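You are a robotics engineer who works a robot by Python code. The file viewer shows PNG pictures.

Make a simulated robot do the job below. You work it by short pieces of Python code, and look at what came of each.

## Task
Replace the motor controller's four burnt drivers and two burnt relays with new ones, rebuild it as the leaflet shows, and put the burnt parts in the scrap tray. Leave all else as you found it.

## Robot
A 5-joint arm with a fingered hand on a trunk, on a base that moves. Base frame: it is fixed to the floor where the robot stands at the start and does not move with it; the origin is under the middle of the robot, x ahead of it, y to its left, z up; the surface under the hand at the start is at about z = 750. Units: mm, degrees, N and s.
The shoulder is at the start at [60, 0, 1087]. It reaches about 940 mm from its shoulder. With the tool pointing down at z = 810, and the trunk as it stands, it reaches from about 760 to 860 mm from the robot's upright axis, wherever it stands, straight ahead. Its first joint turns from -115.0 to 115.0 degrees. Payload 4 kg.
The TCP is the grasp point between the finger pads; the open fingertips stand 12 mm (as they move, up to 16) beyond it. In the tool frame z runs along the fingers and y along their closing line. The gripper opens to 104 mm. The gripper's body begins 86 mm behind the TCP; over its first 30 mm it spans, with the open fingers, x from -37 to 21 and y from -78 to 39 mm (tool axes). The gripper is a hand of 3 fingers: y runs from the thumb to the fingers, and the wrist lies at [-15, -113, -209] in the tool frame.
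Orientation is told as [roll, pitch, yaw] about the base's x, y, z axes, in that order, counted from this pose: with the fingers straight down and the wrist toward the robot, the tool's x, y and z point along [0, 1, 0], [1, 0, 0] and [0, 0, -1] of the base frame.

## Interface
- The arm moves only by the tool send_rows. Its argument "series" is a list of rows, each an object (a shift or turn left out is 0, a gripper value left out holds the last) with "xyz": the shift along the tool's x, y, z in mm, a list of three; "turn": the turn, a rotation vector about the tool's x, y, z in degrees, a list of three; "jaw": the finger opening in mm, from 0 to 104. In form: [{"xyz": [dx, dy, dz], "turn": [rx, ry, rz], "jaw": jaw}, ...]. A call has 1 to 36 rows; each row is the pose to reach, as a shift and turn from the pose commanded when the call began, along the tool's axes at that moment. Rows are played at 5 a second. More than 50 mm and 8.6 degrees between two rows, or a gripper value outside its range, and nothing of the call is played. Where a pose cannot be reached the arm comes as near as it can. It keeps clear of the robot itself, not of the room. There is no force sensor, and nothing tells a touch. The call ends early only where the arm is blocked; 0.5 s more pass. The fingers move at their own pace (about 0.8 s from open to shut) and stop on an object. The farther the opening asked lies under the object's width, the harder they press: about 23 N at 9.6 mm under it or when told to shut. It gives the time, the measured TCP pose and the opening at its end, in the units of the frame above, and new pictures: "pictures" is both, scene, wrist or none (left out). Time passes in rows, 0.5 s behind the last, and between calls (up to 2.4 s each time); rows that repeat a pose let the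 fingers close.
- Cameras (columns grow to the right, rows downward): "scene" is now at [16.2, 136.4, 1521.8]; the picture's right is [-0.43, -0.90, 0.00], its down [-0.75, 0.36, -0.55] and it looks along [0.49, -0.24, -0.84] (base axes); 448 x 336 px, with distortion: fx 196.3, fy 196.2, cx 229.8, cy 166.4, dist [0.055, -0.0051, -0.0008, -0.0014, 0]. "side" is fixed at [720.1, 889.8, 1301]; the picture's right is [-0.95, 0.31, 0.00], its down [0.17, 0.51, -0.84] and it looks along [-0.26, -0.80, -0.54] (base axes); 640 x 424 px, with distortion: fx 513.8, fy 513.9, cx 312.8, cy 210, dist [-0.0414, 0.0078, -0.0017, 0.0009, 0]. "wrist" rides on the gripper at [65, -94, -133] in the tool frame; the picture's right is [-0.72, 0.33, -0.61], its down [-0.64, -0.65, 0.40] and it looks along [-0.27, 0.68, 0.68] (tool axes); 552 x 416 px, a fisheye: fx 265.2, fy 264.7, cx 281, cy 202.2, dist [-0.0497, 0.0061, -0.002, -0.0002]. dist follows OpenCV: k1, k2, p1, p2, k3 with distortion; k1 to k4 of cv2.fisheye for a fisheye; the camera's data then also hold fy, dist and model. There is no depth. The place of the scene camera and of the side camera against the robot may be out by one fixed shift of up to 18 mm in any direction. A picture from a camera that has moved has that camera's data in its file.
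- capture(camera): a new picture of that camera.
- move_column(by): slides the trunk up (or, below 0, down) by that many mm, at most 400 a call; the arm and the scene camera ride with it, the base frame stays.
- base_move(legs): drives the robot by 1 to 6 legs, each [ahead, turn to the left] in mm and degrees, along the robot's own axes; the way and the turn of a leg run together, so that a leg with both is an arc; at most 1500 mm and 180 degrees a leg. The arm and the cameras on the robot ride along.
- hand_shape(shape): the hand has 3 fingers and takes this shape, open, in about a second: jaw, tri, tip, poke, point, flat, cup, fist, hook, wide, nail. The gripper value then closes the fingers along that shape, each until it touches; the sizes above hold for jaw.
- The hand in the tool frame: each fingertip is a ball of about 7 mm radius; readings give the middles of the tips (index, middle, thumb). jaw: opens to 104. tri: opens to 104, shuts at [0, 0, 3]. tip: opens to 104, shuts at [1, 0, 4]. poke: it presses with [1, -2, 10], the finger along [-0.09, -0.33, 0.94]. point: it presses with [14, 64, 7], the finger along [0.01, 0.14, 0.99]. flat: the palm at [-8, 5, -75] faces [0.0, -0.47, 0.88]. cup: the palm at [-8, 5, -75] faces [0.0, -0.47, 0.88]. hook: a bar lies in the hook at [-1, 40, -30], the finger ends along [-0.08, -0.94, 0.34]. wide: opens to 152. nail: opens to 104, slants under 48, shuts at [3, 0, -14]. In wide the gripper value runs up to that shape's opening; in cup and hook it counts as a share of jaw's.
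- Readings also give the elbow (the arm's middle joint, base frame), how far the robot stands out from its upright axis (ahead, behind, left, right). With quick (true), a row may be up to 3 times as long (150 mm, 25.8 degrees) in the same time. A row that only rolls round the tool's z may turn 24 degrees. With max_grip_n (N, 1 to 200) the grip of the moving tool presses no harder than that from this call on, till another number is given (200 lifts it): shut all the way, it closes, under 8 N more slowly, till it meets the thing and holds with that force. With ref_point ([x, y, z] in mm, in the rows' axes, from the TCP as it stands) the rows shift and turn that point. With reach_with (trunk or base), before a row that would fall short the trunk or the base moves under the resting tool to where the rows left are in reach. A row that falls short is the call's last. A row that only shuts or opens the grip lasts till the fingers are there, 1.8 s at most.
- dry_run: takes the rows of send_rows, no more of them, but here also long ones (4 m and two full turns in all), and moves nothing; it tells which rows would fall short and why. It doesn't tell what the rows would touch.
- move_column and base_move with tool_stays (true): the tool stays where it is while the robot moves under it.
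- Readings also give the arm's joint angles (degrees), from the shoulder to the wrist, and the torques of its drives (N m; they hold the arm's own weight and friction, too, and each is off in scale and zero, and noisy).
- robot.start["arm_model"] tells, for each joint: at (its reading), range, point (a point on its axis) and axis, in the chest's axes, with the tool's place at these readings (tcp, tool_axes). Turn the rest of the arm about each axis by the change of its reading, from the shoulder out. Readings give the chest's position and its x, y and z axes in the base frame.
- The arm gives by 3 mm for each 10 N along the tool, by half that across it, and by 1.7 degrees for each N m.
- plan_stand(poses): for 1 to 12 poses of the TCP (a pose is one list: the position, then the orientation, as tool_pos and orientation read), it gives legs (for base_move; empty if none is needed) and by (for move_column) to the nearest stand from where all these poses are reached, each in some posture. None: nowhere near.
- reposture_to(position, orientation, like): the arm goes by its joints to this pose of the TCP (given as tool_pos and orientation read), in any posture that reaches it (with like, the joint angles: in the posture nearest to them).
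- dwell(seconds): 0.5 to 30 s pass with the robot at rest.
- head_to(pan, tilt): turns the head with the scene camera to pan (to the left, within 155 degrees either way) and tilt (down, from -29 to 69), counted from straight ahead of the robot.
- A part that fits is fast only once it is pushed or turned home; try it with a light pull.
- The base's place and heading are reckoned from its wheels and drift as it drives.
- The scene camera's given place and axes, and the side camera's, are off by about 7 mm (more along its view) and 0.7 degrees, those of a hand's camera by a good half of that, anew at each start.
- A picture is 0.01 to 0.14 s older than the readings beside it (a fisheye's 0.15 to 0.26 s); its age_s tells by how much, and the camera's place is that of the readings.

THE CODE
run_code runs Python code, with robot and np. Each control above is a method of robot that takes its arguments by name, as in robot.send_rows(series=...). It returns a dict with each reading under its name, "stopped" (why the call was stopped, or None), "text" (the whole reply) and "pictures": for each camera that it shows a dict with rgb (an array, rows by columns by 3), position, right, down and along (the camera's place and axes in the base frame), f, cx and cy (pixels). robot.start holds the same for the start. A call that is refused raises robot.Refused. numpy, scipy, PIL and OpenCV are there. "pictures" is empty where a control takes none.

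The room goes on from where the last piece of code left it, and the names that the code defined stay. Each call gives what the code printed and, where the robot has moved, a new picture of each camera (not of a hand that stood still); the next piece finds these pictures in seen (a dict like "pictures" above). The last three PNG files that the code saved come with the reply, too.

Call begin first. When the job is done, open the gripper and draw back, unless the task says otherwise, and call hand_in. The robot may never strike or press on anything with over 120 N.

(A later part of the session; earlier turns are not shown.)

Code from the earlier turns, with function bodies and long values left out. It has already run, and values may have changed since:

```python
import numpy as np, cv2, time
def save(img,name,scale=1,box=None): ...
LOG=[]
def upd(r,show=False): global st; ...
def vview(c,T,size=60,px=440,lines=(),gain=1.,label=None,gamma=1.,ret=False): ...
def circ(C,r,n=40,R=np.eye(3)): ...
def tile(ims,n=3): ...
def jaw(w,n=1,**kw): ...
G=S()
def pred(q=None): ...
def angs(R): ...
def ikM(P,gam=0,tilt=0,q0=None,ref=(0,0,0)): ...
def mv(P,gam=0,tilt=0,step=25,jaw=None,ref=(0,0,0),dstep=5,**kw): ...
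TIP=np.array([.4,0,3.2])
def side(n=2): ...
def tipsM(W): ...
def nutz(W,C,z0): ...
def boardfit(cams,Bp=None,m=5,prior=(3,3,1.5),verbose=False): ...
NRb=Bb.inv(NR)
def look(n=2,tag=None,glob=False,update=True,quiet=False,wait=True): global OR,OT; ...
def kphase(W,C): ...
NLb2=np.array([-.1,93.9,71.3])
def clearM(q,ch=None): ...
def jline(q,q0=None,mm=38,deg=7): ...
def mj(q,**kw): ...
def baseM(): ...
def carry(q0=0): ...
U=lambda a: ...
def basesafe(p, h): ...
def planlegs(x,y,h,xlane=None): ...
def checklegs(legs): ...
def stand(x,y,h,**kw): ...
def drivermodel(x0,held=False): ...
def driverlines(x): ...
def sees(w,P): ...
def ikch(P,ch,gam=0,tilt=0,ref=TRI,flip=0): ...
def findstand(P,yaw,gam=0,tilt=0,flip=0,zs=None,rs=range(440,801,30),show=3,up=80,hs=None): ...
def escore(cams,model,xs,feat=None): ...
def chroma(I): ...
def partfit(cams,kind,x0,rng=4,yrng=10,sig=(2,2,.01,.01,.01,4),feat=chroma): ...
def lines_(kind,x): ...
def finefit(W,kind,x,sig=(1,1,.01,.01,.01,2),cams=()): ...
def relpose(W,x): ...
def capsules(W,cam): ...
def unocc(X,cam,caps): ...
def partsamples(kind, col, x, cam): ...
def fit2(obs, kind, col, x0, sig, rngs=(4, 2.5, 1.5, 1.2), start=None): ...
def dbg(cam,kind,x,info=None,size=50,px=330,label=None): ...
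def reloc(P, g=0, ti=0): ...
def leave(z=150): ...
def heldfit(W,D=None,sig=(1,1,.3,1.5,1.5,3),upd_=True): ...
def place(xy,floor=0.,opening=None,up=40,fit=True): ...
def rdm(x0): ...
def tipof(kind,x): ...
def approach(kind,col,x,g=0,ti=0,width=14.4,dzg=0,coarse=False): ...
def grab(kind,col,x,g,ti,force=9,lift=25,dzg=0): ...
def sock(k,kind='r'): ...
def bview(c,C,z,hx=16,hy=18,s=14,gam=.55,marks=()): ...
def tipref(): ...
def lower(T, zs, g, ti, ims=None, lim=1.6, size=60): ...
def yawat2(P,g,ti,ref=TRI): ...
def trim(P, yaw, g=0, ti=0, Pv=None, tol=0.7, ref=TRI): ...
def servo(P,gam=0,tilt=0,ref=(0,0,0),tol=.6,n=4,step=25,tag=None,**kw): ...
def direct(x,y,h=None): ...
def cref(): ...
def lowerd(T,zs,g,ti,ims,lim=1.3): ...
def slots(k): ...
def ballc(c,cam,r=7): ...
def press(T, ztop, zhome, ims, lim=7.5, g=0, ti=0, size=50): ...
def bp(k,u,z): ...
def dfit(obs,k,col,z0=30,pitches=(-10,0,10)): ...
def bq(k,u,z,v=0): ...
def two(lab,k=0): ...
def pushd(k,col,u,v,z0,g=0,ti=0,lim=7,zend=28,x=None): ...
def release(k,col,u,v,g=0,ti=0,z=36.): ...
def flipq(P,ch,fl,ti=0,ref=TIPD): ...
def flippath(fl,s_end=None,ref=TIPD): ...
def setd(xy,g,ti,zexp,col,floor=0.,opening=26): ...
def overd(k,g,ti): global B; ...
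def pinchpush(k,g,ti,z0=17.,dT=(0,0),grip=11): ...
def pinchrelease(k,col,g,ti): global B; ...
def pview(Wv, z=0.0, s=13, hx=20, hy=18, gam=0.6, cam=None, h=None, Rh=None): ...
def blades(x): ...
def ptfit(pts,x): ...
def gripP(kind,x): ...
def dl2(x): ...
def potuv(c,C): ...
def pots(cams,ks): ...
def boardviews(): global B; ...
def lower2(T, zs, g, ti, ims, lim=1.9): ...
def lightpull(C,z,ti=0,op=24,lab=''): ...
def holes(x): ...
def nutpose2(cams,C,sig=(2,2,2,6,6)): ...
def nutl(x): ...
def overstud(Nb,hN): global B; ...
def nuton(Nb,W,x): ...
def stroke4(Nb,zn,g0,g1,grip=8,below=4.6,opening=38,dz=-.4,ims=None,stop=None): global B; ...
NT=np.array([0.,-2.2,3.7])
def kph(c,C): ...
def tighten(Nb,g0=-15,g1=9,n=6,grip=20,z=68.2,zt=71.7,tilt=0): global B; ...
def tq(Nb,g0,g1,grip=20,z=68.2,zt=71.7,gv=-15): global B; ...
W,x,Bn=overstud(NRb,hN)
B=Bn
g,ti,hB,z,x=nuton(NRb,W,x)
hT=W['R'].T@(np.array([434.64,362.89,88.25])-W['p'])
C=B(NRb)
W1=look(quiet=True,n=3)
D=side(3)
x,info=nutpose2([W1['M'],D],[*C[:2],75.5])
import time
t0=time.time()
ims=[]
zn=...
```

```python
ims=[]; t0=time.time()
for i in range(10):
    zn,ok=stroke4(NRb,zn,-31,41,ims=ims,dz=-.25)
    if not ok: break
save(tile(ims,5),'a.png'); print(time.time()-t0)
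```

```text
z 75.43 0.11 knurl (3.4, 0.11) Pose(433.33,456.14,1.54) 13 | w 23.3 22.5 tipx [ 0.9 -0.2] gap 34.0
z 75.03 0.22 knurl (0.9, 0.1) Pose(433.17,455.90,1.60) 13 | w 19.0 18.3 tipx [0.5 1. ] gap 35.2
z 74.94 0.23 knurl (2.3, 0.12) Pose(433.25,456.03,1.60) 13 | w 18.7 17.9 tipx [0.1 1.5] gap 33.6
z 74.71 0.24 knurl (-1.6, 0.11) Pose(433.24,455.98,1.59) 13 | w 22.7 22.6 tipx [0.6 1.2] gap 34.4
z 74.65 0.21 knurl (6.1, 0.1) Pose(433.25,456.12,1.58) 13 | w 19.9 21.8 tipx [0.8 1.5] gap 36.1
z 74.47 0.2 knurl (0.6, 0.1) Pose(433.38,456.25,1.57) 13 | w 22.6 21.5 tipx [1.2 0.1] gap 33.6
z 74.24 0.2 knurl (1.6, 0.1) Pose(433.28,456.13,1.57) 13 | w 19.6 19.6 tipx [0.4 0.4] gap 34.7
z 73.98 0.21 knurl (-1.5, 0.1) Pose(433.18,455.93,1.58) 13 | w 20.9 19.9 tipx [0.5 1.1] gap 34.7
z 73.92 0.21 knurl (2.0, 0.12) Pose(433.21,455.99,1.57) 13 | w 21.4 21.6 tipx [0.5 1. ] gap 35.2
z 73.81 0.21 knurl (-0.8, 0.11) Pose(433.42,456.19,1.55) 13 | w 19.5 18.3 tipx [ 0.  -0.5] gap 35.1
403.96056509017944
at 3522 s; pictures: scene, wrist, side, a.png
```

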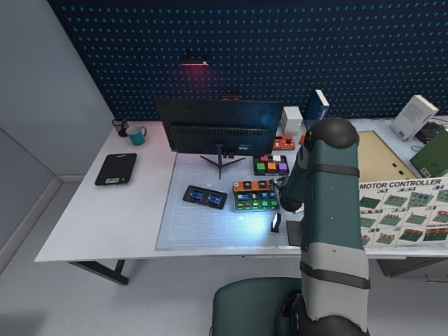

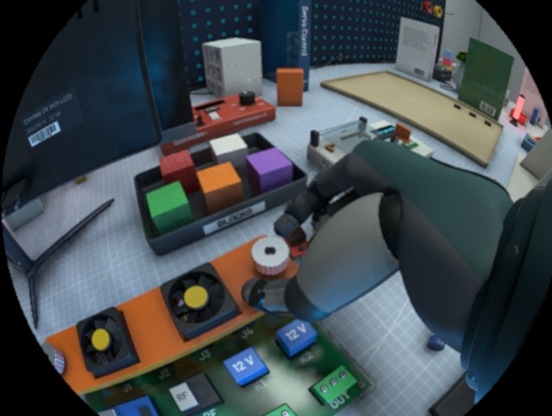

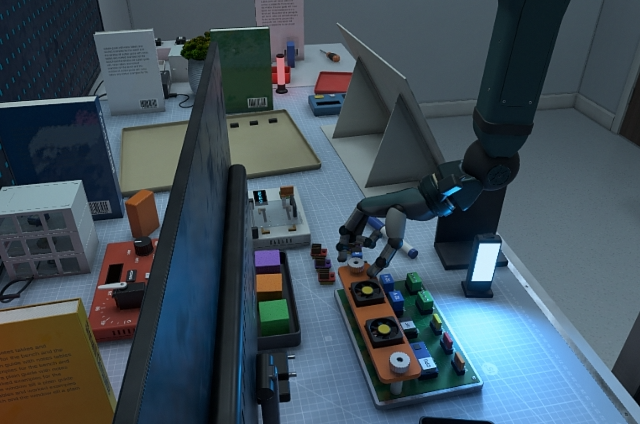

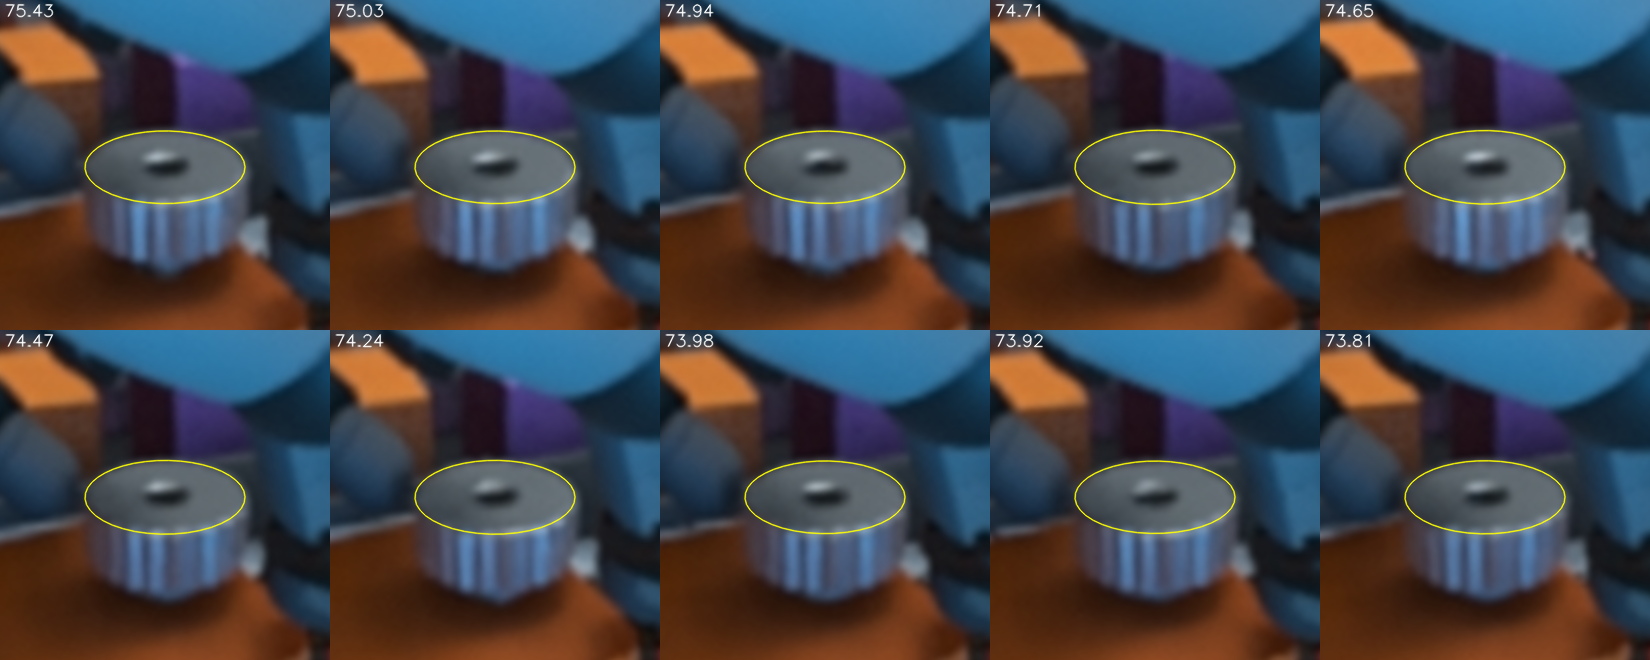

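```python
ims=[]; t0=time.time()
for i in range(9):
    zn,ok=stroke4(NRb,zn,-31,41,ims=ims,dz=-.25,stop=72.0)
    if not ok: break
save(tile(ims,5),'a.png'); print(time.time()-t0)
```

```text
z 73.52 0.2 knurl (-7.4, 0.1) Pose(433.26,456.11,1.57) 12 | w 22.4 21.7 tipx [-0.7  0.7] gap 35.4
z 73.4 0.17 knurl (-6.0, 0.09) Pose(433.31,456.04,1.56) 13 | w 16.9 17.5 tipx [-0.6 -0.9] gap 33.2
z 73.17 0.22 knurl (0.7, 0.11) Pose(433.28,456.14,1.58) 13 | w 21.4 18.3 tipx [-0.6  1.3] gap 34.4
z 73.0 0.25 knurl (-2.7, 0.09) Pose(433.24,456.11,1.58) 13 | w 15.2 14.3 tipx [0.3 1.1] gap 34.2
z 72.91 0.2 knurl (6.8, 0.1) Pose(433.29,456.13,1.55) 13 | w 21.0 20.8 tipx [0.6 1.4] gap 34.2
z 72.73 0.28 knurl (3.2, 0.11) Pose(433.56,456.38,1.54) 12 | w 20.6 19.5 tipx [ 0.1 -0.2] gap 35.5
z 72.48 0.22 knurl (0.4, 0.1) Pose(433.33,456.12,1.53) 13 | w 19.7 19.3 tipx [-0.2 -0.4] gap 29.3
z 72.18 0.11 knurl (4.7, 0.12) Pose(433.29,456.16,1.57) 12 | w 21.8 16.8 tipx [-0.3  0.7] gap 27.8
343.2160494327545
at 3628 s; pictures: scene, wrist, side, a.png
```

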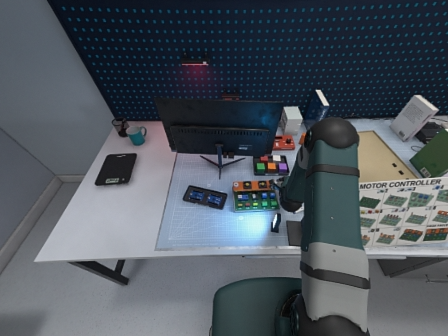

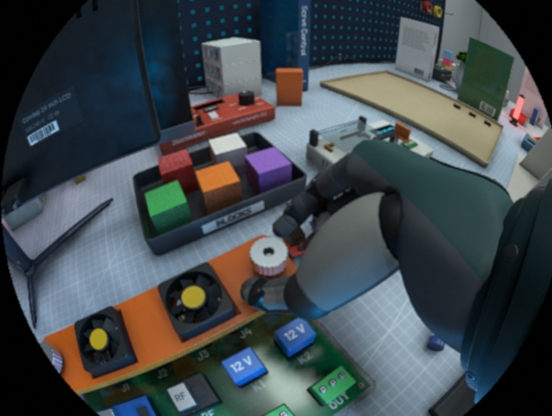

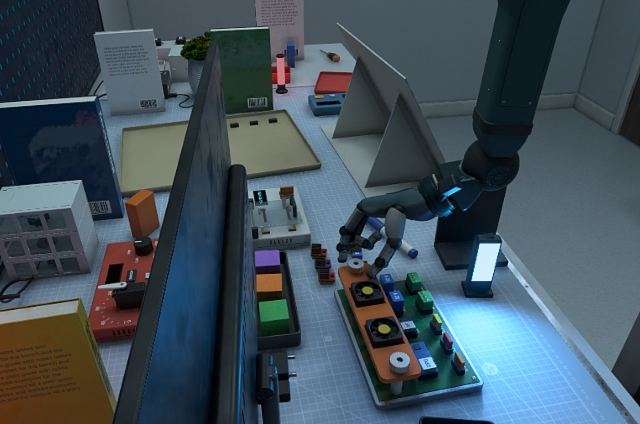

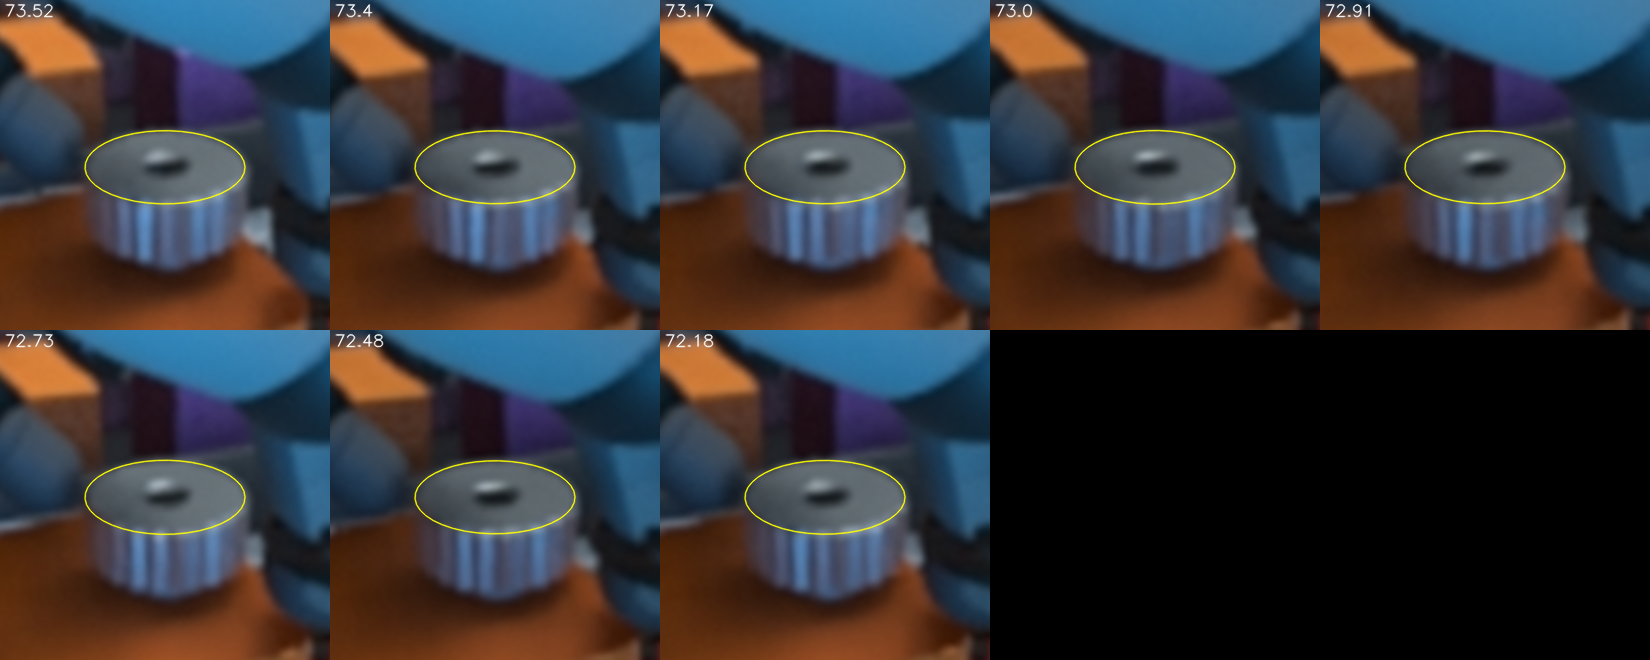

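```python
ims=[]; t0=time.time()
for i,g1 in enumerate((20,17,14,11)):
    zn,ok=stroke4(NRb,zn,-31,g1,ims=ims,dz=-.15)
    if not ok: break
zn,ok=stroke4(NRb,zn,-31,g1,ims=ims,stop=99)
save(tile(ims,5),'a.png'); print(time.time()-t0)
```

```text
z 72.14 0.2 knurl (3.5, 0.11) Pose(433.26,456.09,1.55) 13 | w 17.7 17.1 tipx [1.3 2.8] gap 27.4
z 72.08 0.13 knurl (-4.6, 0.11) Pose(433.33,456.07,1.55) 12 | stop
46.84675717353821
at 3644 s; pictures: scene, wrist, side, a.png
```

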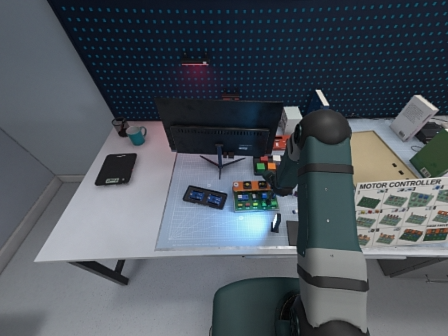

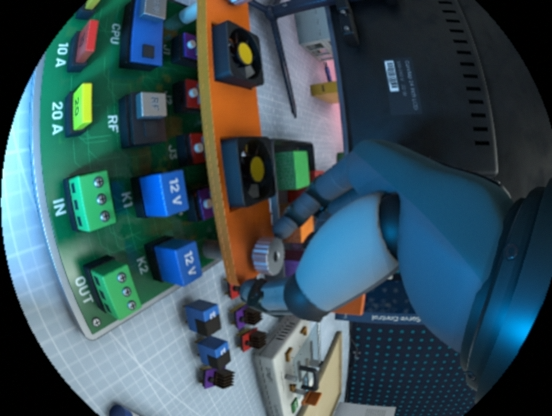

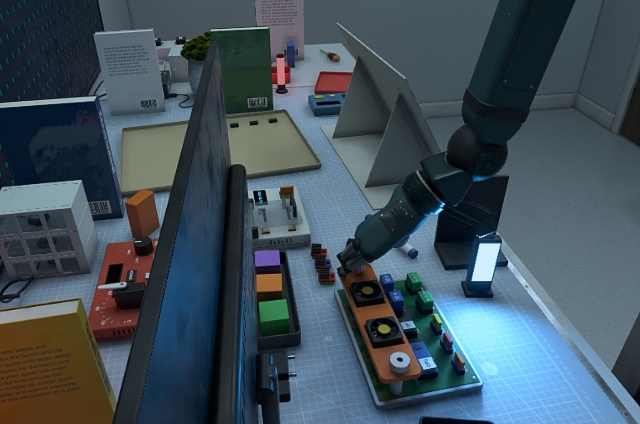

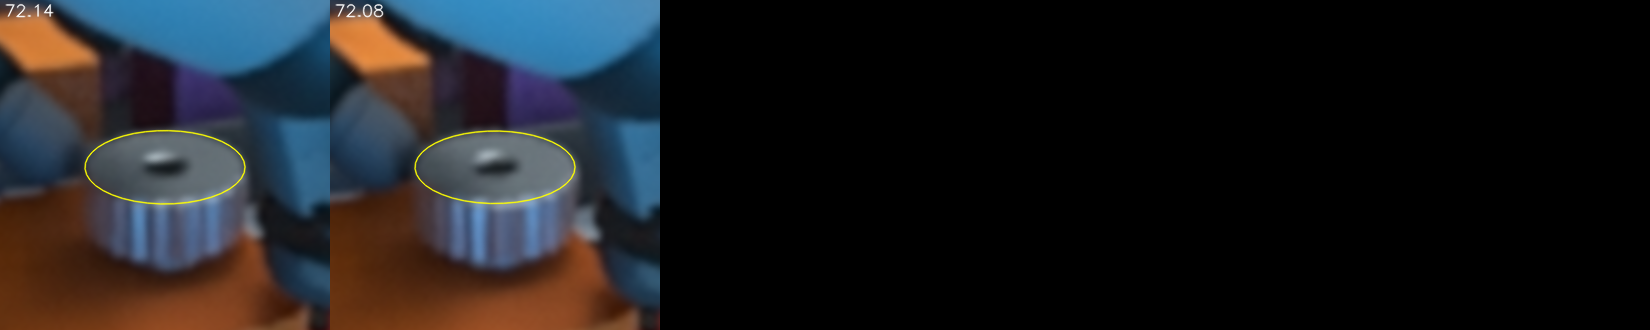

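```python
C=B(NRb); mv([*C[:2],100],-31,ref=TIP,step=8); mv([*C[:2],100],-15,ref=TIP)
upd(robot.hand_shape(shape='tri')); jaw(40,max_grip_n=8)
mv([*C[:2],84],-15,0,ref=NT,step=8); W=look(quiet=True,n=3); D=side(3); B,bi=boardfit(W['M']); Ct=np.r_[B(NRb)[:2],71.8]
x,info=nutpose2([W['M'],D],Ct); print(B,bi,B.inv(x[:3]),x[3:],kphase(W,Ct),kph(D,Ct),nutz(W,Ct,71.8))
for g0,g1 in ((-12,6),(-10,4)):
    W=tq(NRb,g0,g1)
save(tile([vview(W['M'],Ct,60,400,gamma=.75),vview(side(3),Ct,60,400,gamma=.75)],2),'a.png')
```

```text
Pose(432.92,456.07,1.59) {'n': 16, 'med': 0.05} [  0.14 -93.84  71.79] [ 0.2  -1.78] (-5.0, 0.08) (-6.4, 0.03) (72.2, 0.17)
#1110 servo [435.45 362.61  68.2 ] e [ 0.51 -0.66 -0.63] ang [  8.28 -11.85  -0.03] it 1 w 39.4 n 800 0.96
yaw -25.5 w 6.3 tipx [  7.7 -10.3  -4.7] [  7.7 -10.2  -6. ] loaded Pose(435.09,459.76,3.31) after (4.3, 0.09) (1.0, 0.05) Pose(435.38,459.74,3.29) (72.23, 0.19)
#1115 servo [440.68 366.4   68.2 ] e [0.18 0.04 0.08] ang [ 6.06 -9.82 -0.02] it 3 w 41.8 n 813 0.97
yaw -19.8 w 5.7 tipx [ 7.6 -5.7  2.9] [ 11.7 -11.3   3.4] loaded Pose(435.11,459.78,3.28) after (3.8, 0.08) (0.7, 0.04) Pose(435.36,459.71,3.29) (72.09, 0.3)
at 3677 s; pictures: scene, wrist, side, a.png
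```

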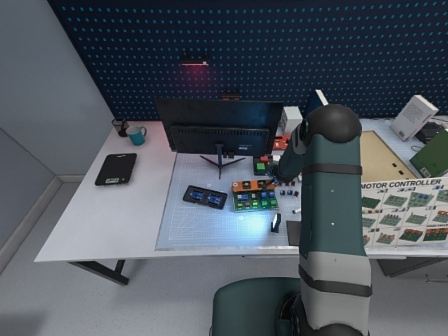

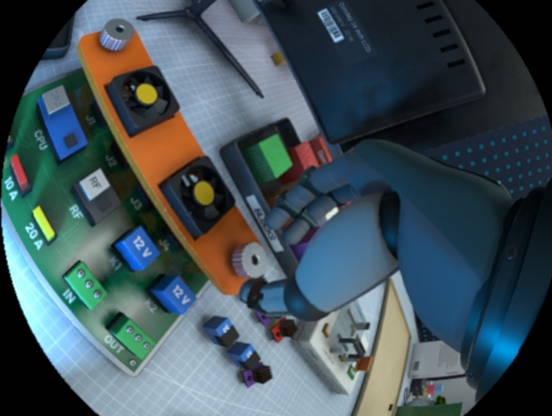

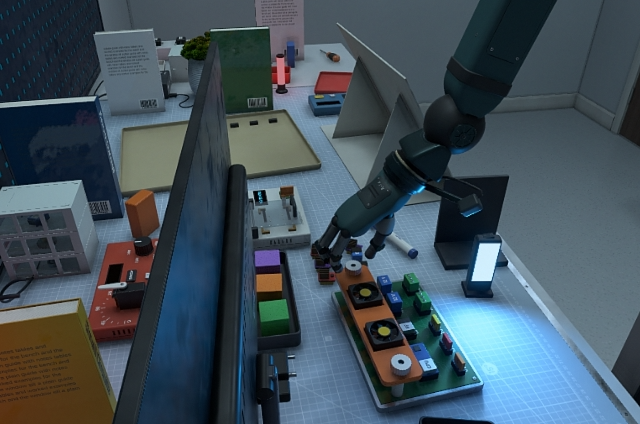

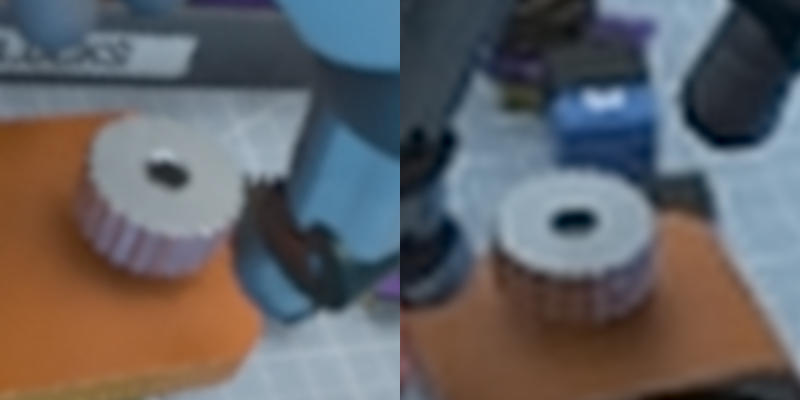

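```python
for k in range(len(LOG)-30,len(LOG)):
    l=LOG[k]
    print(k,l['time'],l['tool_pos'],l['orientation'],l['gripper_width'],l['fingertips'],l['joint torques'])
W=look(quiet=True,n=4); D=side(4); B,bi=boardfit(W['M']); x,info=nutpose2([W['M'],D],np.r_[B(NRb)[:2],71.8]); print(B,bi,x,B.inv(x[:3]),info)
save(tile([vview(W['M'],B([0,0,20]),260,700,gamma=.75),vview(D,B([0,-30,20]),300,700,gamma=.75)],2),'a.png')
```

```text
2880 3648.0 [439.3, 278.5, 851.4] [-15.0, 0.3, 0.1] 100.0 [[7.8, 57.9, 3.1], [-8.4, 50.8, 5.2], [-0.1, -57.3, 1.9]] [0.05, -15.26, -0.15, -5.0, -0.09, -0.66, 0.11]
2881 3649.9 [439.2, 278.5, 851.4] [-15.0, 0.3, 0.1] 39.3 [[8.2, 27.0, 4.2], [-8.4, 26.8, 3.9], [0.0, -27.1, 2.7]] [0.2, -15.3, -0.08, -5.16, -0.1, -0.64, 0.14]
2882 3650.7 [439.9, 279.5, 836.7] [-14.9, 0.3, 0.2] 39.4 [[8.2, 27.0, 4.2], [-8.4, 26.8, 3.9], [0.4, -27.5, 3.6]] [0.1, -15.62, -0.25, -4.89, -0.07, -0.71, 0.14]
2883 3651.2 [439.7, 279.6, 836.9] [-14.9, 0.2, 0.2] 39.4 [[8.2, 27.0, 4.2], [-8.4, 26.8, 3.9], [0.4, -27.5, 3.6]] [0.34, -15.6, -0.16, -4.85, -0.06, -0.65, 0.13]
2884 3651.8 [440.4, 277.5, 837.9] [-11.8, 0.1, -4.0] 39.4 [[8.2, 27.0, 4.2], [-8.4, 26.8, 3.9], [0.4, -27.5, 3.6]] [0.47, -14.94, -0.24, -5.13, -0.05, -0.54, 0.09]
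2885 3652.9 [441.4, 277.4, 821.1] [-11.8, 0.1, -4.0] 39.4 [[8.2, 27.0, 4.2], [-8.4, 26.8, 3.9], [0.4, -27.5, 3.6]] [0.33, -15.53, -0.32, -4.89, -0.09, -0.71, 0.12]
2886 3653.4 [441.3, 277.5, 821.3] [-11.8, 0.1, -4.0] 39.4 [[8.2, 27.0, 4.2], [-8.4, 26.8, 3.9], [0.4, -27.5, 3.6]] [0.35, -15.98, -0.2, -4.75, -0.09, -0.63, 0.13]
2887 3654.9 [439.7, 276.4, 822.4] [-11.9, 0.0, -4.1] 15.2 [[8.7, 23.8, 4.0], [-9.2, 10.0, 4.7], [0.2, -16.7, 3.4]] [-1.57, -13.95, -0.26, -3.72, -0.07, -0.08, 0.25]
2888 3655.7 [436.3, 277.2, 821.7] [-11.7, 0.1, -4.2] 11.3 [[7.7, 16.2, 3.9], [-10.3, 3.2, 2.2], [-4.7, -8.7, 1.0]] [-8.31, -14.61, -0.09, -6.93, -0.07, -1.0, 0.58]
2889 3658.4 [437.4, 274.3, 822.1] [6.0, 0.1, -29.4] 6.3 [[7.7, 16.2, 3.9], [-10.2, -0.9, -0.1], [-6.0, -4.2, 0.1]] [-6.42, -16.27, -0.16, -8.0, -0.08, -1.56, 0.43]
2890 3659.1 [438.5, 275.8, 820.8] [6.1, 0.0, -29.5] 4.5 [[7.7, 16.2, 3.9], [-10.2, 1.2, 1.3], [-3.5, -2.9, 1.2]] [-6.01, -16.28, -0.33, -6.38, -0.07, -1.27, 0.44]
2891 3660.6 [440.6, 276.1, 821.2] [6.0, -0.1, -29.4] 41.8 [[9.5, 26.4, 3.9], [-9.3, 27.5, 3.5], [0.3, -28.6, 2.5]] [0.54, -15.98, -0.25, -4.59, -0.07, -0.65, 0.11]
2892 3661.4 [440.8, 277.4, 836.5] [6.0, -0.1, -29.4] 41.8 [[9.5, 26.4, 3.9], [-9.3, 27.5, 3.5], [0.3, -28.6, 2.5]] [0.32, -15.74, -0.26, -5.38, -0.05, -0.58, 0.13]
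2893 3663.5 [442.1, 277.4, 838.2] [-15.0, 0.0, 0.1] 41.8 [[9.5, 26.4, 3.9], [-9.3, 27.5, 3.5], [0.3, -28.6, 2.5]] [0.48, -15.27, -0.24, -4.9, -0.09, -0.59, 0.14]
2894 3664.0 [441.9, 277.6, 837.7] [-15.1, 0.0, 0.2] 41.8 [[9.5, 26.4, 3.9], [-9.3, 27.5, 3.5], [0.3, -28.6, 2.5]] [0.28, -15.26, -0.19, -4.95, -0.11, -0.64, 0.13]
2895 3664.7 [447.3, 281.2, 838.2] [-10.0, 0.1, -5.9] 41.8 [[9.5, 26.4, 3.9], [-9.3, 27.5, 3.5], [0.3, -28.6, 2.5]] [0.1, -15.82, -0.28, -5.25, -0.08, -0.55, 0.12]
2896 3665.8 [447.8, 282.5, 821.5] [-10.0, 0.3, -5.8] 41.8 [[9.5, 26.4, 3.9], [-9.3, 27.5, 3.5], [0.3, -28.6, 2.5]] [0.29, -15.89, -0.19, -5.27, -0.08, -0.71, 0.1]
2897 3666.3 [447.8, 282.3, 821.5] [-10.0, 0.2, -5.8] 41.8 [[9.5, 26.4, 3.9], [-9.3, 27.5, 3.5], [0.3, -28.6, 2.5]] [0.25, -15.68, -0.1, -5.09, -0.07, -0.65, 0.12]
2898 3666.6 [447.8, 282.4, 821.5] [-10.0, 0.2, -5.8] 41.8 [[9.5, 26.4, 3.9], [-9.3, 27.5, 3.5], [0.3, -28.6, 2.5]] [0.36, -15.89, -0.31, -5.07, -0.1, -0.62, 0.12]
2899 3667.1 [447.8, 282.4, 821.5] [-10.0, 0.2, -5.8] 41.8 [[9.5, 26.4, 3.9], [-9.3, 27.5, 3.5], [0.3, -28.6, 2.5]] [0.33, -15.78, -0.29, -4.97, -0.08, -0.6, 0.12]
2900 3667.7 [446.8, 280.6, 820.7] [-9.8, 0.1, -6.2] 41.8 [[9.5, 26.4, 3.9], [-9.3, 27.5, 3.5], [0.3, -28.6, 2.5]] [0.26, -15.34, -0.25, -5.32, -0.09, -0.6, 0.15]
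2901 3668.2 [446.8, 280.6, 820.6] [-9.8, 0.1, -6.2] 41.8 [[9.5, 26.4, 3.9], [-9.3, 27.5, 3.5], [0.3, -28.6, 2.5]] [0.31, -15.89, -0.15, -4.87, -0.08, -0.63, 0.12]
2902 3669.7 [447.2, 282.4, 823.5] [-9.8, 0.0, -6.2] 9.4 [[9.9, 7.0, 5.6], [-8.8, 9.8, 5.0], [0.2, -18.5, 3.3]] [0.96, -15.0, -0.36, -3.53, -0.1, -0.24, 0.06]
2903 3670.4 [446.4, 283.4, 821.5] [-9.8, 0.1, -6.2] 5.9 [[7.6, 5.7, 4.0], [-5.7, 10.6, 4.7], [2.9, -15.3, 3.2]] [2.91, -15.11, -0.32, -4.18, -0.07, -0.29, -0.03]
2904 3672.5 [444.8, 278.9, 822.1] [4.0, -0.1, -26.0] 5.7 [[11.7, 8.0, 4.5], [-11.3, 7.2, 4.2], [3.4, -13.1, 2.6]] [0.56, -16.94, -0.31, -6.43, -0.07, -1.28, 0.13]
2905 3673.0 [445.5, 277.7, 822.0] [4.0, -0.2, -26.0] 4.5 [[8.4, 9.5, 5.7], [-8.5, 7.5, 3.9], [4.3, -15.4, 2.1]] [-2.26, -16.24, -0.28, -5.52, -0.07, -0.63, 0.25]
2906 3674.4 [445.8, 279.4, 822.6] [4.0, -0.1, -25.9] 40.5 [[7.8, 26.8, 3.8], [-8.6, 28.3, 4.6], [1.0, -27.8, 3.3]] [0.17, -15.69, -0.1, -4.99, -0.07, -0.6, 0.12]
2907 3675.2 [445.4, 279.9, 837.5] [4.0, -0.1, -25.9] 40.9 [[7.8, 26.8, 3.8], [-8.6, 28.3, 4.6], [1.0, -27.8, 3.3]] [0.16, -15.77, -0.13, -5.53, -0.07, -0.56, 0.14]
2908 3677.0 [447.2, 279.9, 838.6] [-15.1, 0.0, 0.6] 40.9 [[7.8, 26.8, 3.8], [-8.6, 28.3, 4.6], [1.0, -27.8, 3.3]] [0.15, -15.29, -0.18, -5.08, -0.06, -0.67, 0.08]
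2909 3677.5 [447.3, 280.1, 838.5] [-15.1, 0.0, 0.6] 40.9 [[7.8, 26.8, 3.8], [-8.6, 28.3, 4.6], [1.0, -27.8, 3.3]] [0.33, -15.48, -0.2, -5.08, -0.06, -0.63, 0.14]
Pose(435.39,459.71,3.30) {'n': 16, 'med': 0.06} [440.86 366.15  71.8   -0.11  -0.77] [  0.09 -93.72  71.8 ] {'n': 144, 'of': 152, 'med': 0.19, 'sd': array([0.09, 0.09, 0.11, 0.62, 0.55])}
at 3678 s; pictures: scene, wrist, side, a.png
```

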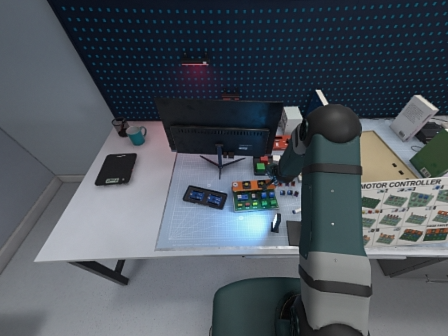

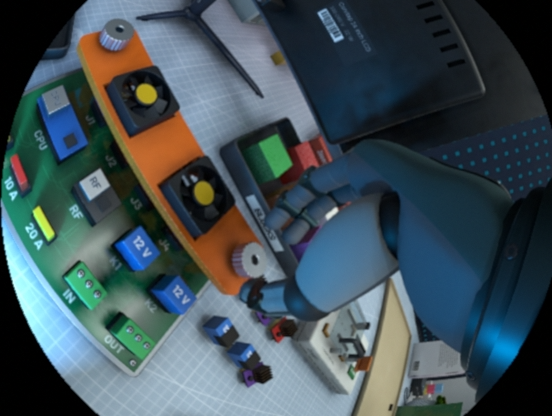

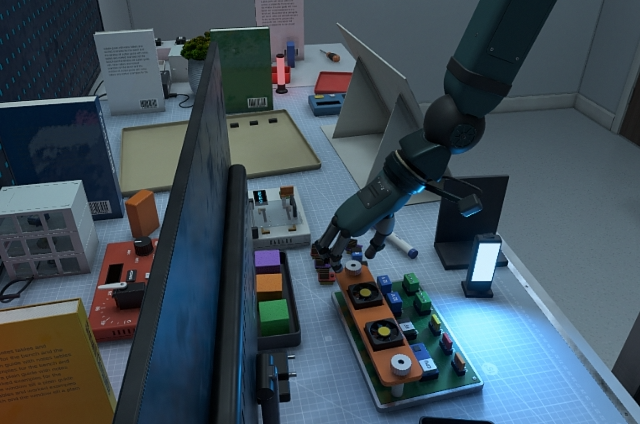

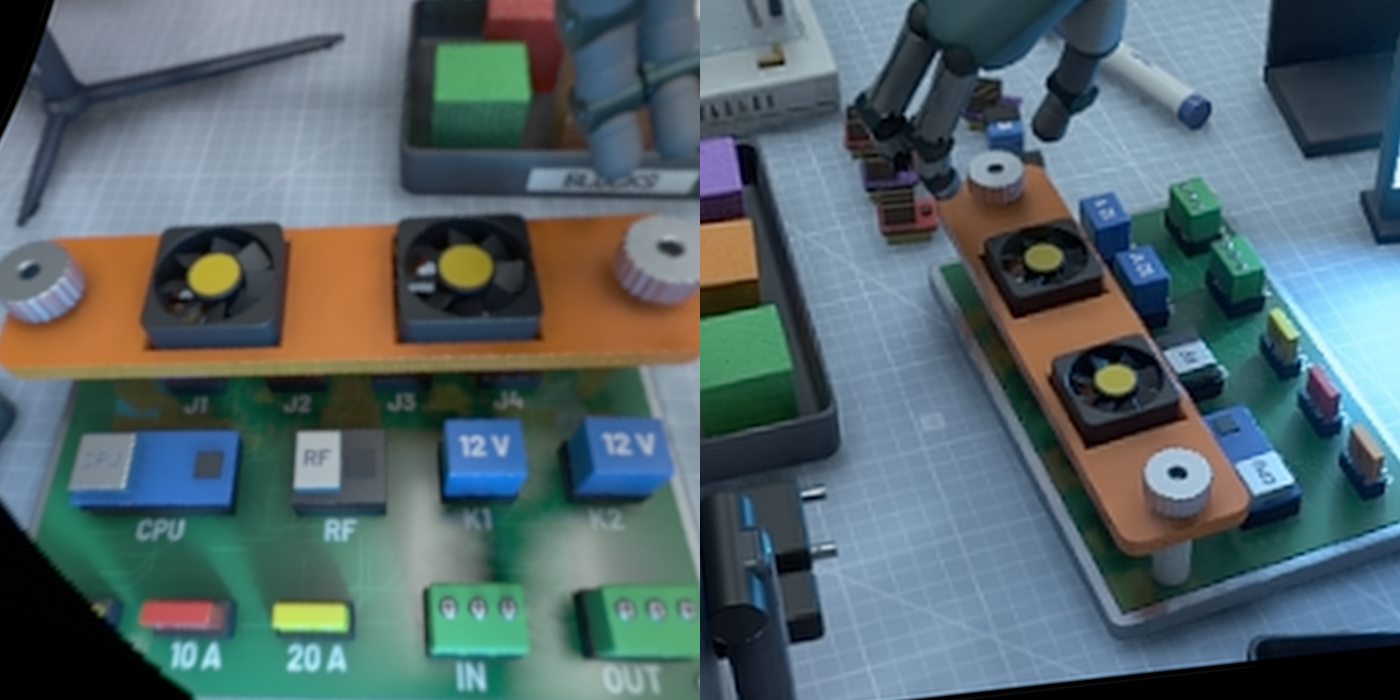

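```python
for k in range(2835,2880):
    l=LOG[k]
    if l['gripper_width']<30: print(k,l['time'],l['tool_pos'],l['orientation'],l['gripper_width'],l['fingertips'][0],l['fingertips'][2],l['joint torques'][:2])
C=B(NRb); mv([*C[:2],84],-4,0,ref=NT); W=servo(np.array([*C[:2],69.]),-4,0,ref=NT,step=5,tol=.5); Ct=np.r_[C[:2],69]
W=look(update=False,quiet=True,n=3); D=side(3); print(st['tool_pos'],np.array(tipsM(W))-[*C[:2],0])
def tl(W): return [(circ(t,7.),(0,255,0)) for t in np.array(tipsM(W))]
ims=[vview(c,Ct,80,420,gamma=.7,lines=tl(W)) for c in (W['M'],D)]
jaw(0,max_grip_n=5); W=look(update=False,quiet=True,n=3); D=side(3); print(st['tool_pos'],st['gripper_width'],st['fingertips'],np.array(tipsM(W))-[*C[:2],0],boardfit(W['M']))
ims+=[vview(c,Ct,80,420,gamma=.7,lines=tl(W)) for c in (W['M'],D)]
save(tile(ims,2),'a.png')
```

```text
2840 3568.9 [440.6, 280.1, 820.4] [-30.8, -0.1, 16.7] 15.2 [-0.1, 15.5, 5.2] [0.3, -18.8, 3.0] [0.46, -14.0]
2841 3573.9 [435.8, 276.7, 821.2] [40.7, -0.4, -63.9] 14.3 [0.3, 16.5, 5.4] [1.1, -17.6, 3.4] [-1.05, -13.41]
2847 3582.6 [440.6, 280.2, 819.7] [-30.8, 0.1, 16.8] 21.0 [-0.3, 16.1, 3.7] [-0.1, -18.4, 2.6] [0.67, -14.71]
2848 3587.6 [436.9, 277.0, 821.2] [41.2, 0.0, -64.3] 20.8 [0.6, 16.2, 4.3] [1.4, -17.9, 1.8] [-0.61, -14.23]
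2854 3596.0 [439.6, 280.5, 821.8] [-30.7, 0.0, 16.8] 20.6 [0.1, 16.0, 3.9] [-0.6, -19.2, 2.7] [0.64, -14.9]
2855 3601.0 [435.5, 276.9, 820.5] [41.1, -0.3, -64.2] 19.5 [0.1, 17.6, 4.0] [-0.2, -17.9, 2.5] [-0.19, -13.74]
2861 3609.3 [439.3, 278.7, 821.2] [-31.1, 0.1, 17.1] 19.7 [0.3, 16.3, 4.4] [0.0, -18.7, 2.5] [-0.29, -16.25]
2862 3614.3 [436.7, 277.3, 820.0] [41.0, 0.1, -64.2] 19.3 [-0.2, 14.8, 2.9] [-0.4, -14.5, 2.2] [1.14, -15.01]
2866 3621.8 [439.8, 278.3, 820.5] [-30.9, -0.2, 16.6] 21.8 [1.2, 16.8, 4.0] [-0.6, -17.9, 2.8] [0.09, -15.11]
2867 3626.8 [436.6, 277.7, 820.2] [40.9, 0.1, -64.1] 16.8 [-0.3, 14.1, 3.3] [0.7, -13.7, 2.1] [1.19, -14.26]
2871 3634.6 [438.4, 279.2, 820.8] [-30.8, -0.1, 16.6] 17.7 [0.0, 17.4, 4.1] [0.4, -16.2, 3.2] [-0.07, -14.72]
2872 3638.2 [439.0, 278.3, 820.3] [19.8, -0.1, -46.6] 17.1 [1.3, 13.1, 2.8] [2.8, -14.3, 3.0] [1.88, -15.88]
#1122 servo [440.69 366.38  69.  ] e [ 0.25 -0.54  0.96] ang [-2.08 -4.04 -0.05] it 4 w 40.9 n 980 0.97
[447.5, 278.7, 823.6] [[ 29.52   6.17  69.24]
 [ 30.42 -10.29  69.6 ]
 [-25.29   1.41  70.28]]
[446.6, 280.4, 824.0] 17.2 [[9.3, 13.5, 4.0], [-9.0, 12.3, 4.1], [-0.7, -21.1, 2.9]] [[ 17.09   8.02  68.86]
 [ 15.22 -10.19  70.05]
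 [-17.85  -0.61  70.69]] (Pose(435.24,459.77,3.31), {'n': 15, 'med': 0.04})
at 3686 s; pictures: scene, wrist, side, a.png
```

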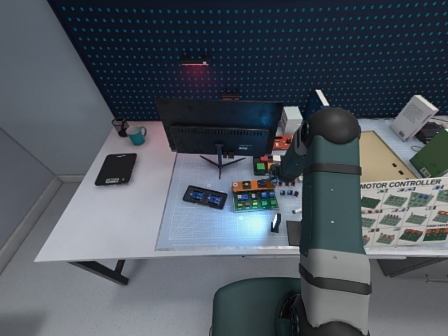

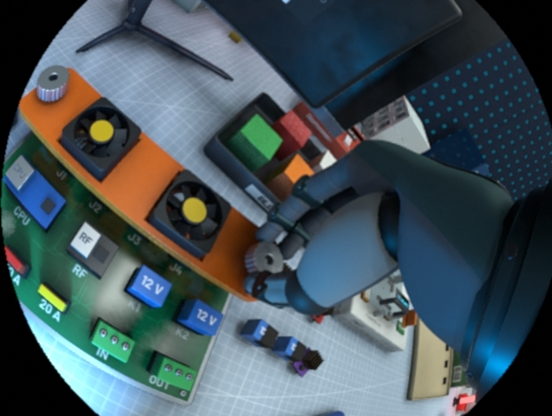

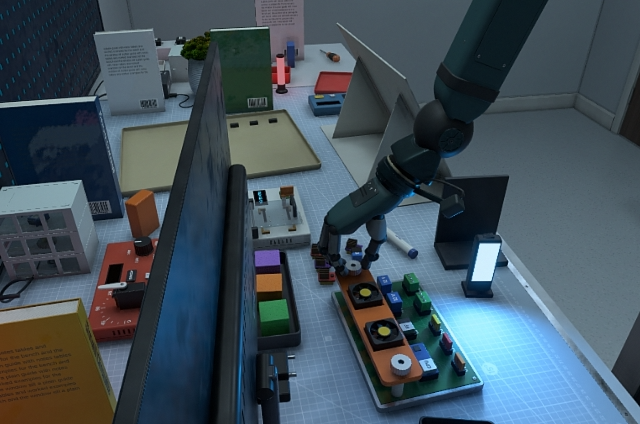

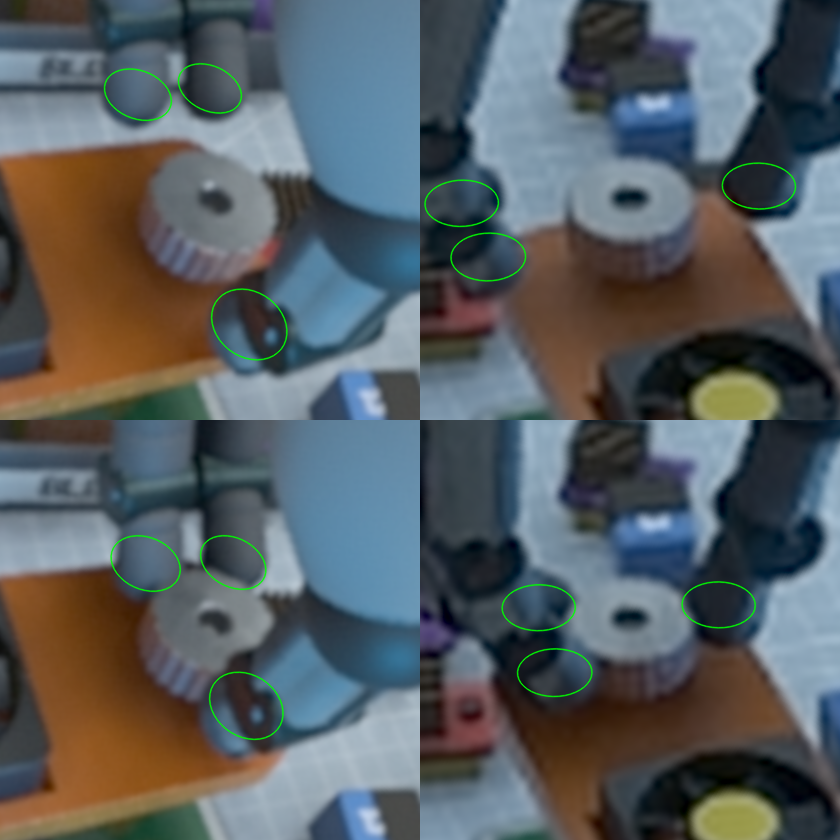

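```python
def tstate(C,tag):
    W=look(update=False,quiet=True,n=2); D=side(2); T=np.array(tipsM(W))-[*C[:2],0]; Bn,bi=boardfit(W['M']); Ct=np.r_[Bn(NRb if C[1]<450 else NLb2)[:2],71.8]
    print(tag,'yaw %.1f'%angs(W['R'])[0],'w',st['gripper_width'],'r',np.hypot(T[:,0],T[:,1]).round(1),'z',T[:,2].round(1),'tx',np.array(st['fingertips'])[:,0],'tq',np.array(st['joint torques'])[[0,6]],kphase(W,Ct),kph(D,Ct),Bn)
    ok=st['gripper_width']>10.5 and abs(st['joint torques'][0])<4.5 and np.hypot(Bn.x-B.x,Bn.y-B.y)<1.
    return ok,np.vstack([vview(c,Ct,55,200,gamma=.75,label=tag) for c in (W['M'],D)])
ims=[]; ok=True
for f in (11,18):
    if ok: jaw(0,max_grip_n=f); ok,im=tstate(C,'%dN'%f); ims.append(im)
for g in (-1,2,5,8,11):
    if ok: mv([*C[:2],69.],g,0,ref=NT,dstep=3); ok,im=tstate(C,'g%d'%g); ims.append(im); gl=g
jaw(40,max_grip_n=8); save(np.hstack(ims),'a.png')
a=angs(pred()[1]); mv([*C[:2],84],a[1],0,ref=NT,step=8); mv([*C[:2],84],-15,0,ref=NT); W=look(quiet=True,n=3); B,bi=boardfit(W['M']); Ct=np.r_[B(NRb)[:2],71.8]; print(B,kphase(W,Ct),kph(side(3),Ct))
```

```text
11N yaw -2.1 w 17.8 r [17.4 18.4 17.9] z [69.2 69.8 70.4] tx [ 8.8 -9.  -0.7] tq [-0.12  0.13] (3.5, 0.12) (1.2, 0.07) Pose(435.23,459.76,3.31)
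18N yaw -2.1 w 14.6 r [17.9 17.2 17.7] z [68.2 70.7 70.8] tx [ 9.6 -9.1 -0.7] tq [0.17 0.1 ] (3.3, 0.13) (0.9, 0.08) Pose(435.21,459.76,3.31)
g-1 yaw -6.6 w 14.4 r [17.7 18.4 17.3] z [68.8 69.6 70.8] tx [ 9.6 -9.6 -1. ] tq [0.09 0.08] (3.0, 0.09) (0.2, 0.08) Pose(435.17,459.77,3.29)
g2 yaw -10.9 w 14.1 r [17.3 18.5 17.5] z [68.7 68.5 70.5] tx [ 9.6 -9.6 -0.5] tq [-0.1   0.14] (1.4, 0.05) (-0.1, 0.07) Pose(435.09,459.76,3.26)
g5 yaw -15.0 w 14.6 r [17.7 16.7 17.6] z [69.  68.8 69.1] tx [ 9.6 -9.2 -0.9] tq [-0.76  0.15] (-0.4, 0.05) (-5.7, 0.04) Pose(435.11,459.77,3.28)
g8 yaw -19.2 w 14.5 r [17.7 17.2 17.6] z [69.6 69.2 69.5] tx [ 9.6 -8.7 -0.1] tq [0.26 0.16] (-4.3, 0.03) (7.5, 0.05) Pose(435.08,459.79,3.27)
g11 yaw -23.3 w 14.6 r [17.7 17.2 17.6] z [70.1 68.8 69.5] tx [ 9.6 -8.7 -0.1] tq [0.06 0.16] (-7.4, 0.02) (3.6, 0.01) Pose(435.06,459.78,3.29)
Pose(435.38,459.74,3.30) (5.6, 0.08) (1.0, 0.03)
at 3699 s; pictures: scene, wrist, side, a.png
```

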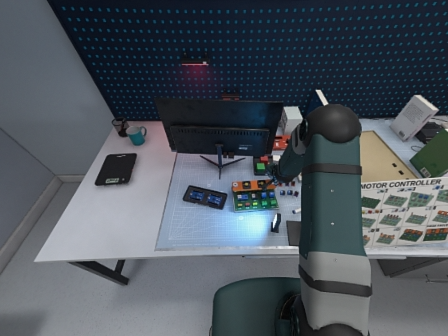

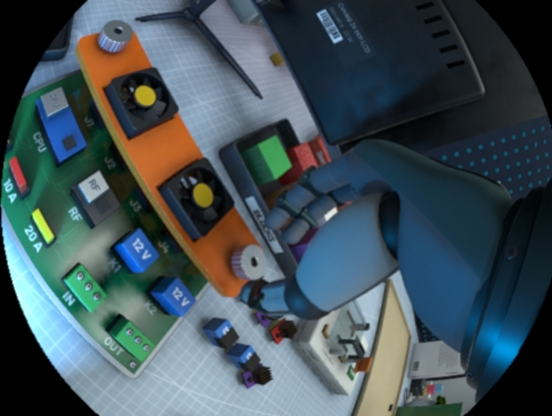

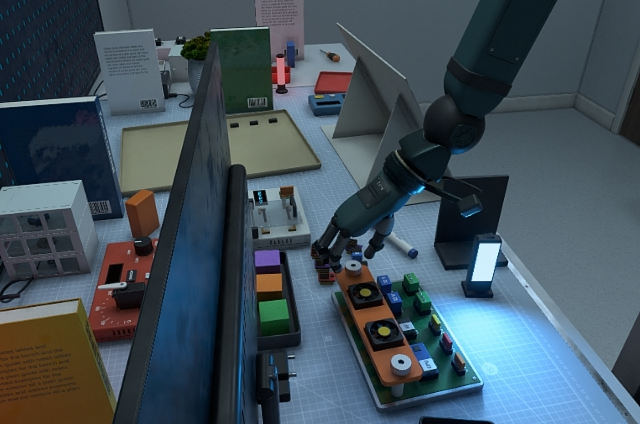

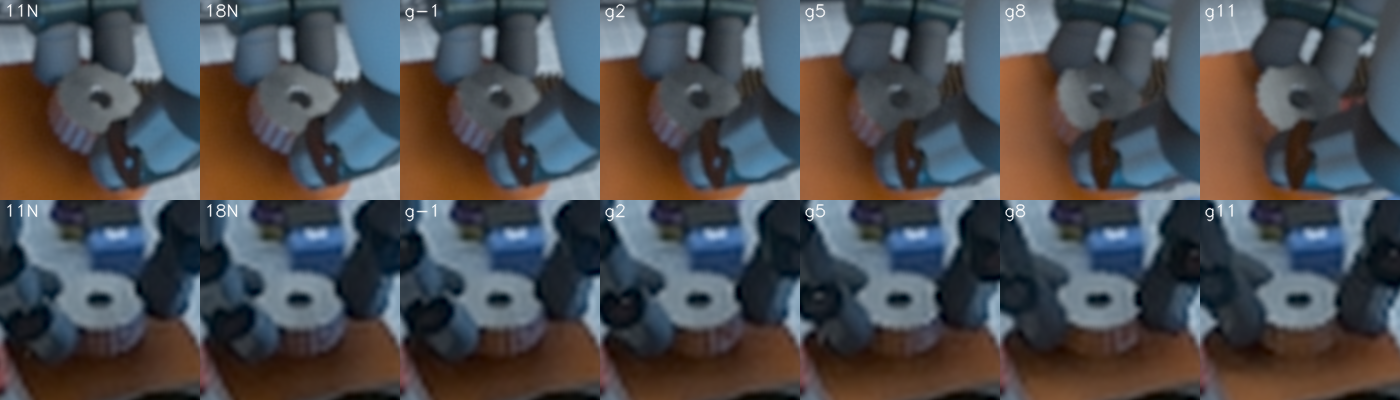

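```python
def tq2(Nb,g0,g1,grip=19,z=69.4,pr=False):
    global B
    C=B(Nb); mv([*C[:2],84],g0,0,ref=NT); W=servo(np.array([*C[:2],z]),g0,0,ref=NT,step=5,tol=(.6,.6,.6),n=5); y0=angs(W['R'])[0]
    def good():
        t=np.array(st['fingertips']); return st['gripper_width']>10.5 and abs(st['joint torques'][0])<4.5 and abs(t[0,1]-t[1,1])<6
    ok=True; out=[]
    for f in (5,11,grip):
        if ok: jaw(0,max_grip_n=f); ok=good(); out.append(st['gripper_width'])
    g=g0
    while ok and g<g1-.01:
        g=min(g+4,g1); mv([*C[:2],z],g,0,ref=NT,dstep=3.5); ok=good(); out.append((st['gripper_width'],st['fingertips'][2][0],st['joint torques'][0],st['joint torques'][6]))
        if pr: tstate(C,'g%d'%g)
    y1=angs(pred()[1])[0]
    jaw(40,max_grip_n=8); mv([*C[:2],84],g,0,ref=NT,step=8); mv([*C[:2],84],-15,0,ref=NT); W=look(quiet=True,n=3); Bn,bi=boardfit(W['M'])
    if bi['n']>=5: B=Bn
    Ct=np.r_[B(Nb)[:2],71.8]; print(ok,out); print('  yaw %.1f'%(y1-y0),'after',kphase(W,Ct),kph(side(3),Ct),B,nutz(W,Ct,71.8)); return ok
for g0,g1 in ((-4,8),(-5,13),(-3,11)):
    if not tq2(NRb,g0,g1): break
```

```text
#1134 servo [440.69 366.41  69.4 ] e [ 0.27 -0.54  0.42] ang [-2.27 -3.92 -0.03] it 2 w 39.1 n 983 0.97
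True [20.1, 15.6, 14.6, (12.5, -1.0, -0.54, 0.14), (12.3, -2.2, -0.19, 0.16), (12.3, -0.7, 0.8, 0.14)]
  yaw -17.0 after (5.8, 0.08) (1.5, 0.04) Pose(435.38,459.72,3.30) (72.12, 0.22)
#1140 servo [440.68 366.39  69.4 ] e [ 0.86 -0.59 -0.29] ang [-0.68 -5.04  0.07] it 5 w 42.1 n 957 0.97
True [18.1, 16.9, 13.2, (12.9, 0.0, 0.43, 0.1), (14.4, -2.4, 0.95, 0.11), (13.6, -1.4, 1.04, 0.1), (13.7, 0.3, 0.66, 0.12), (13.7, 0.3, 0.15, 0.16)]
  yaw -25.2 after (6.1, 0.07) (1.7, 0.04) Pose(435.38,459.72,3.29) (72.16, 0.26)
#1144 servo [440.67 366.38  69.4 ] e [-0.18 -0.35  0.  ] ang [-3.48 -3.05 -0.36] it 3 w 40.9 n 999 0.97
True [17.2, 15.5, 15.5, (13.6, -0.4, 1.06, 0.11), (13.6, -0.4, 0.91, 0.19), (14.5, 1.0, 0.24, 0.19), (13.7, -0.6, -0.39, 0.29)]
  yaw -19.8 after (-6.5, 0.08) (-5.9, 0.02) Pose(435.38,459.72,3.28) (72.07, 0.29)
at 3748 s; pictures: scene, wrist, side
```

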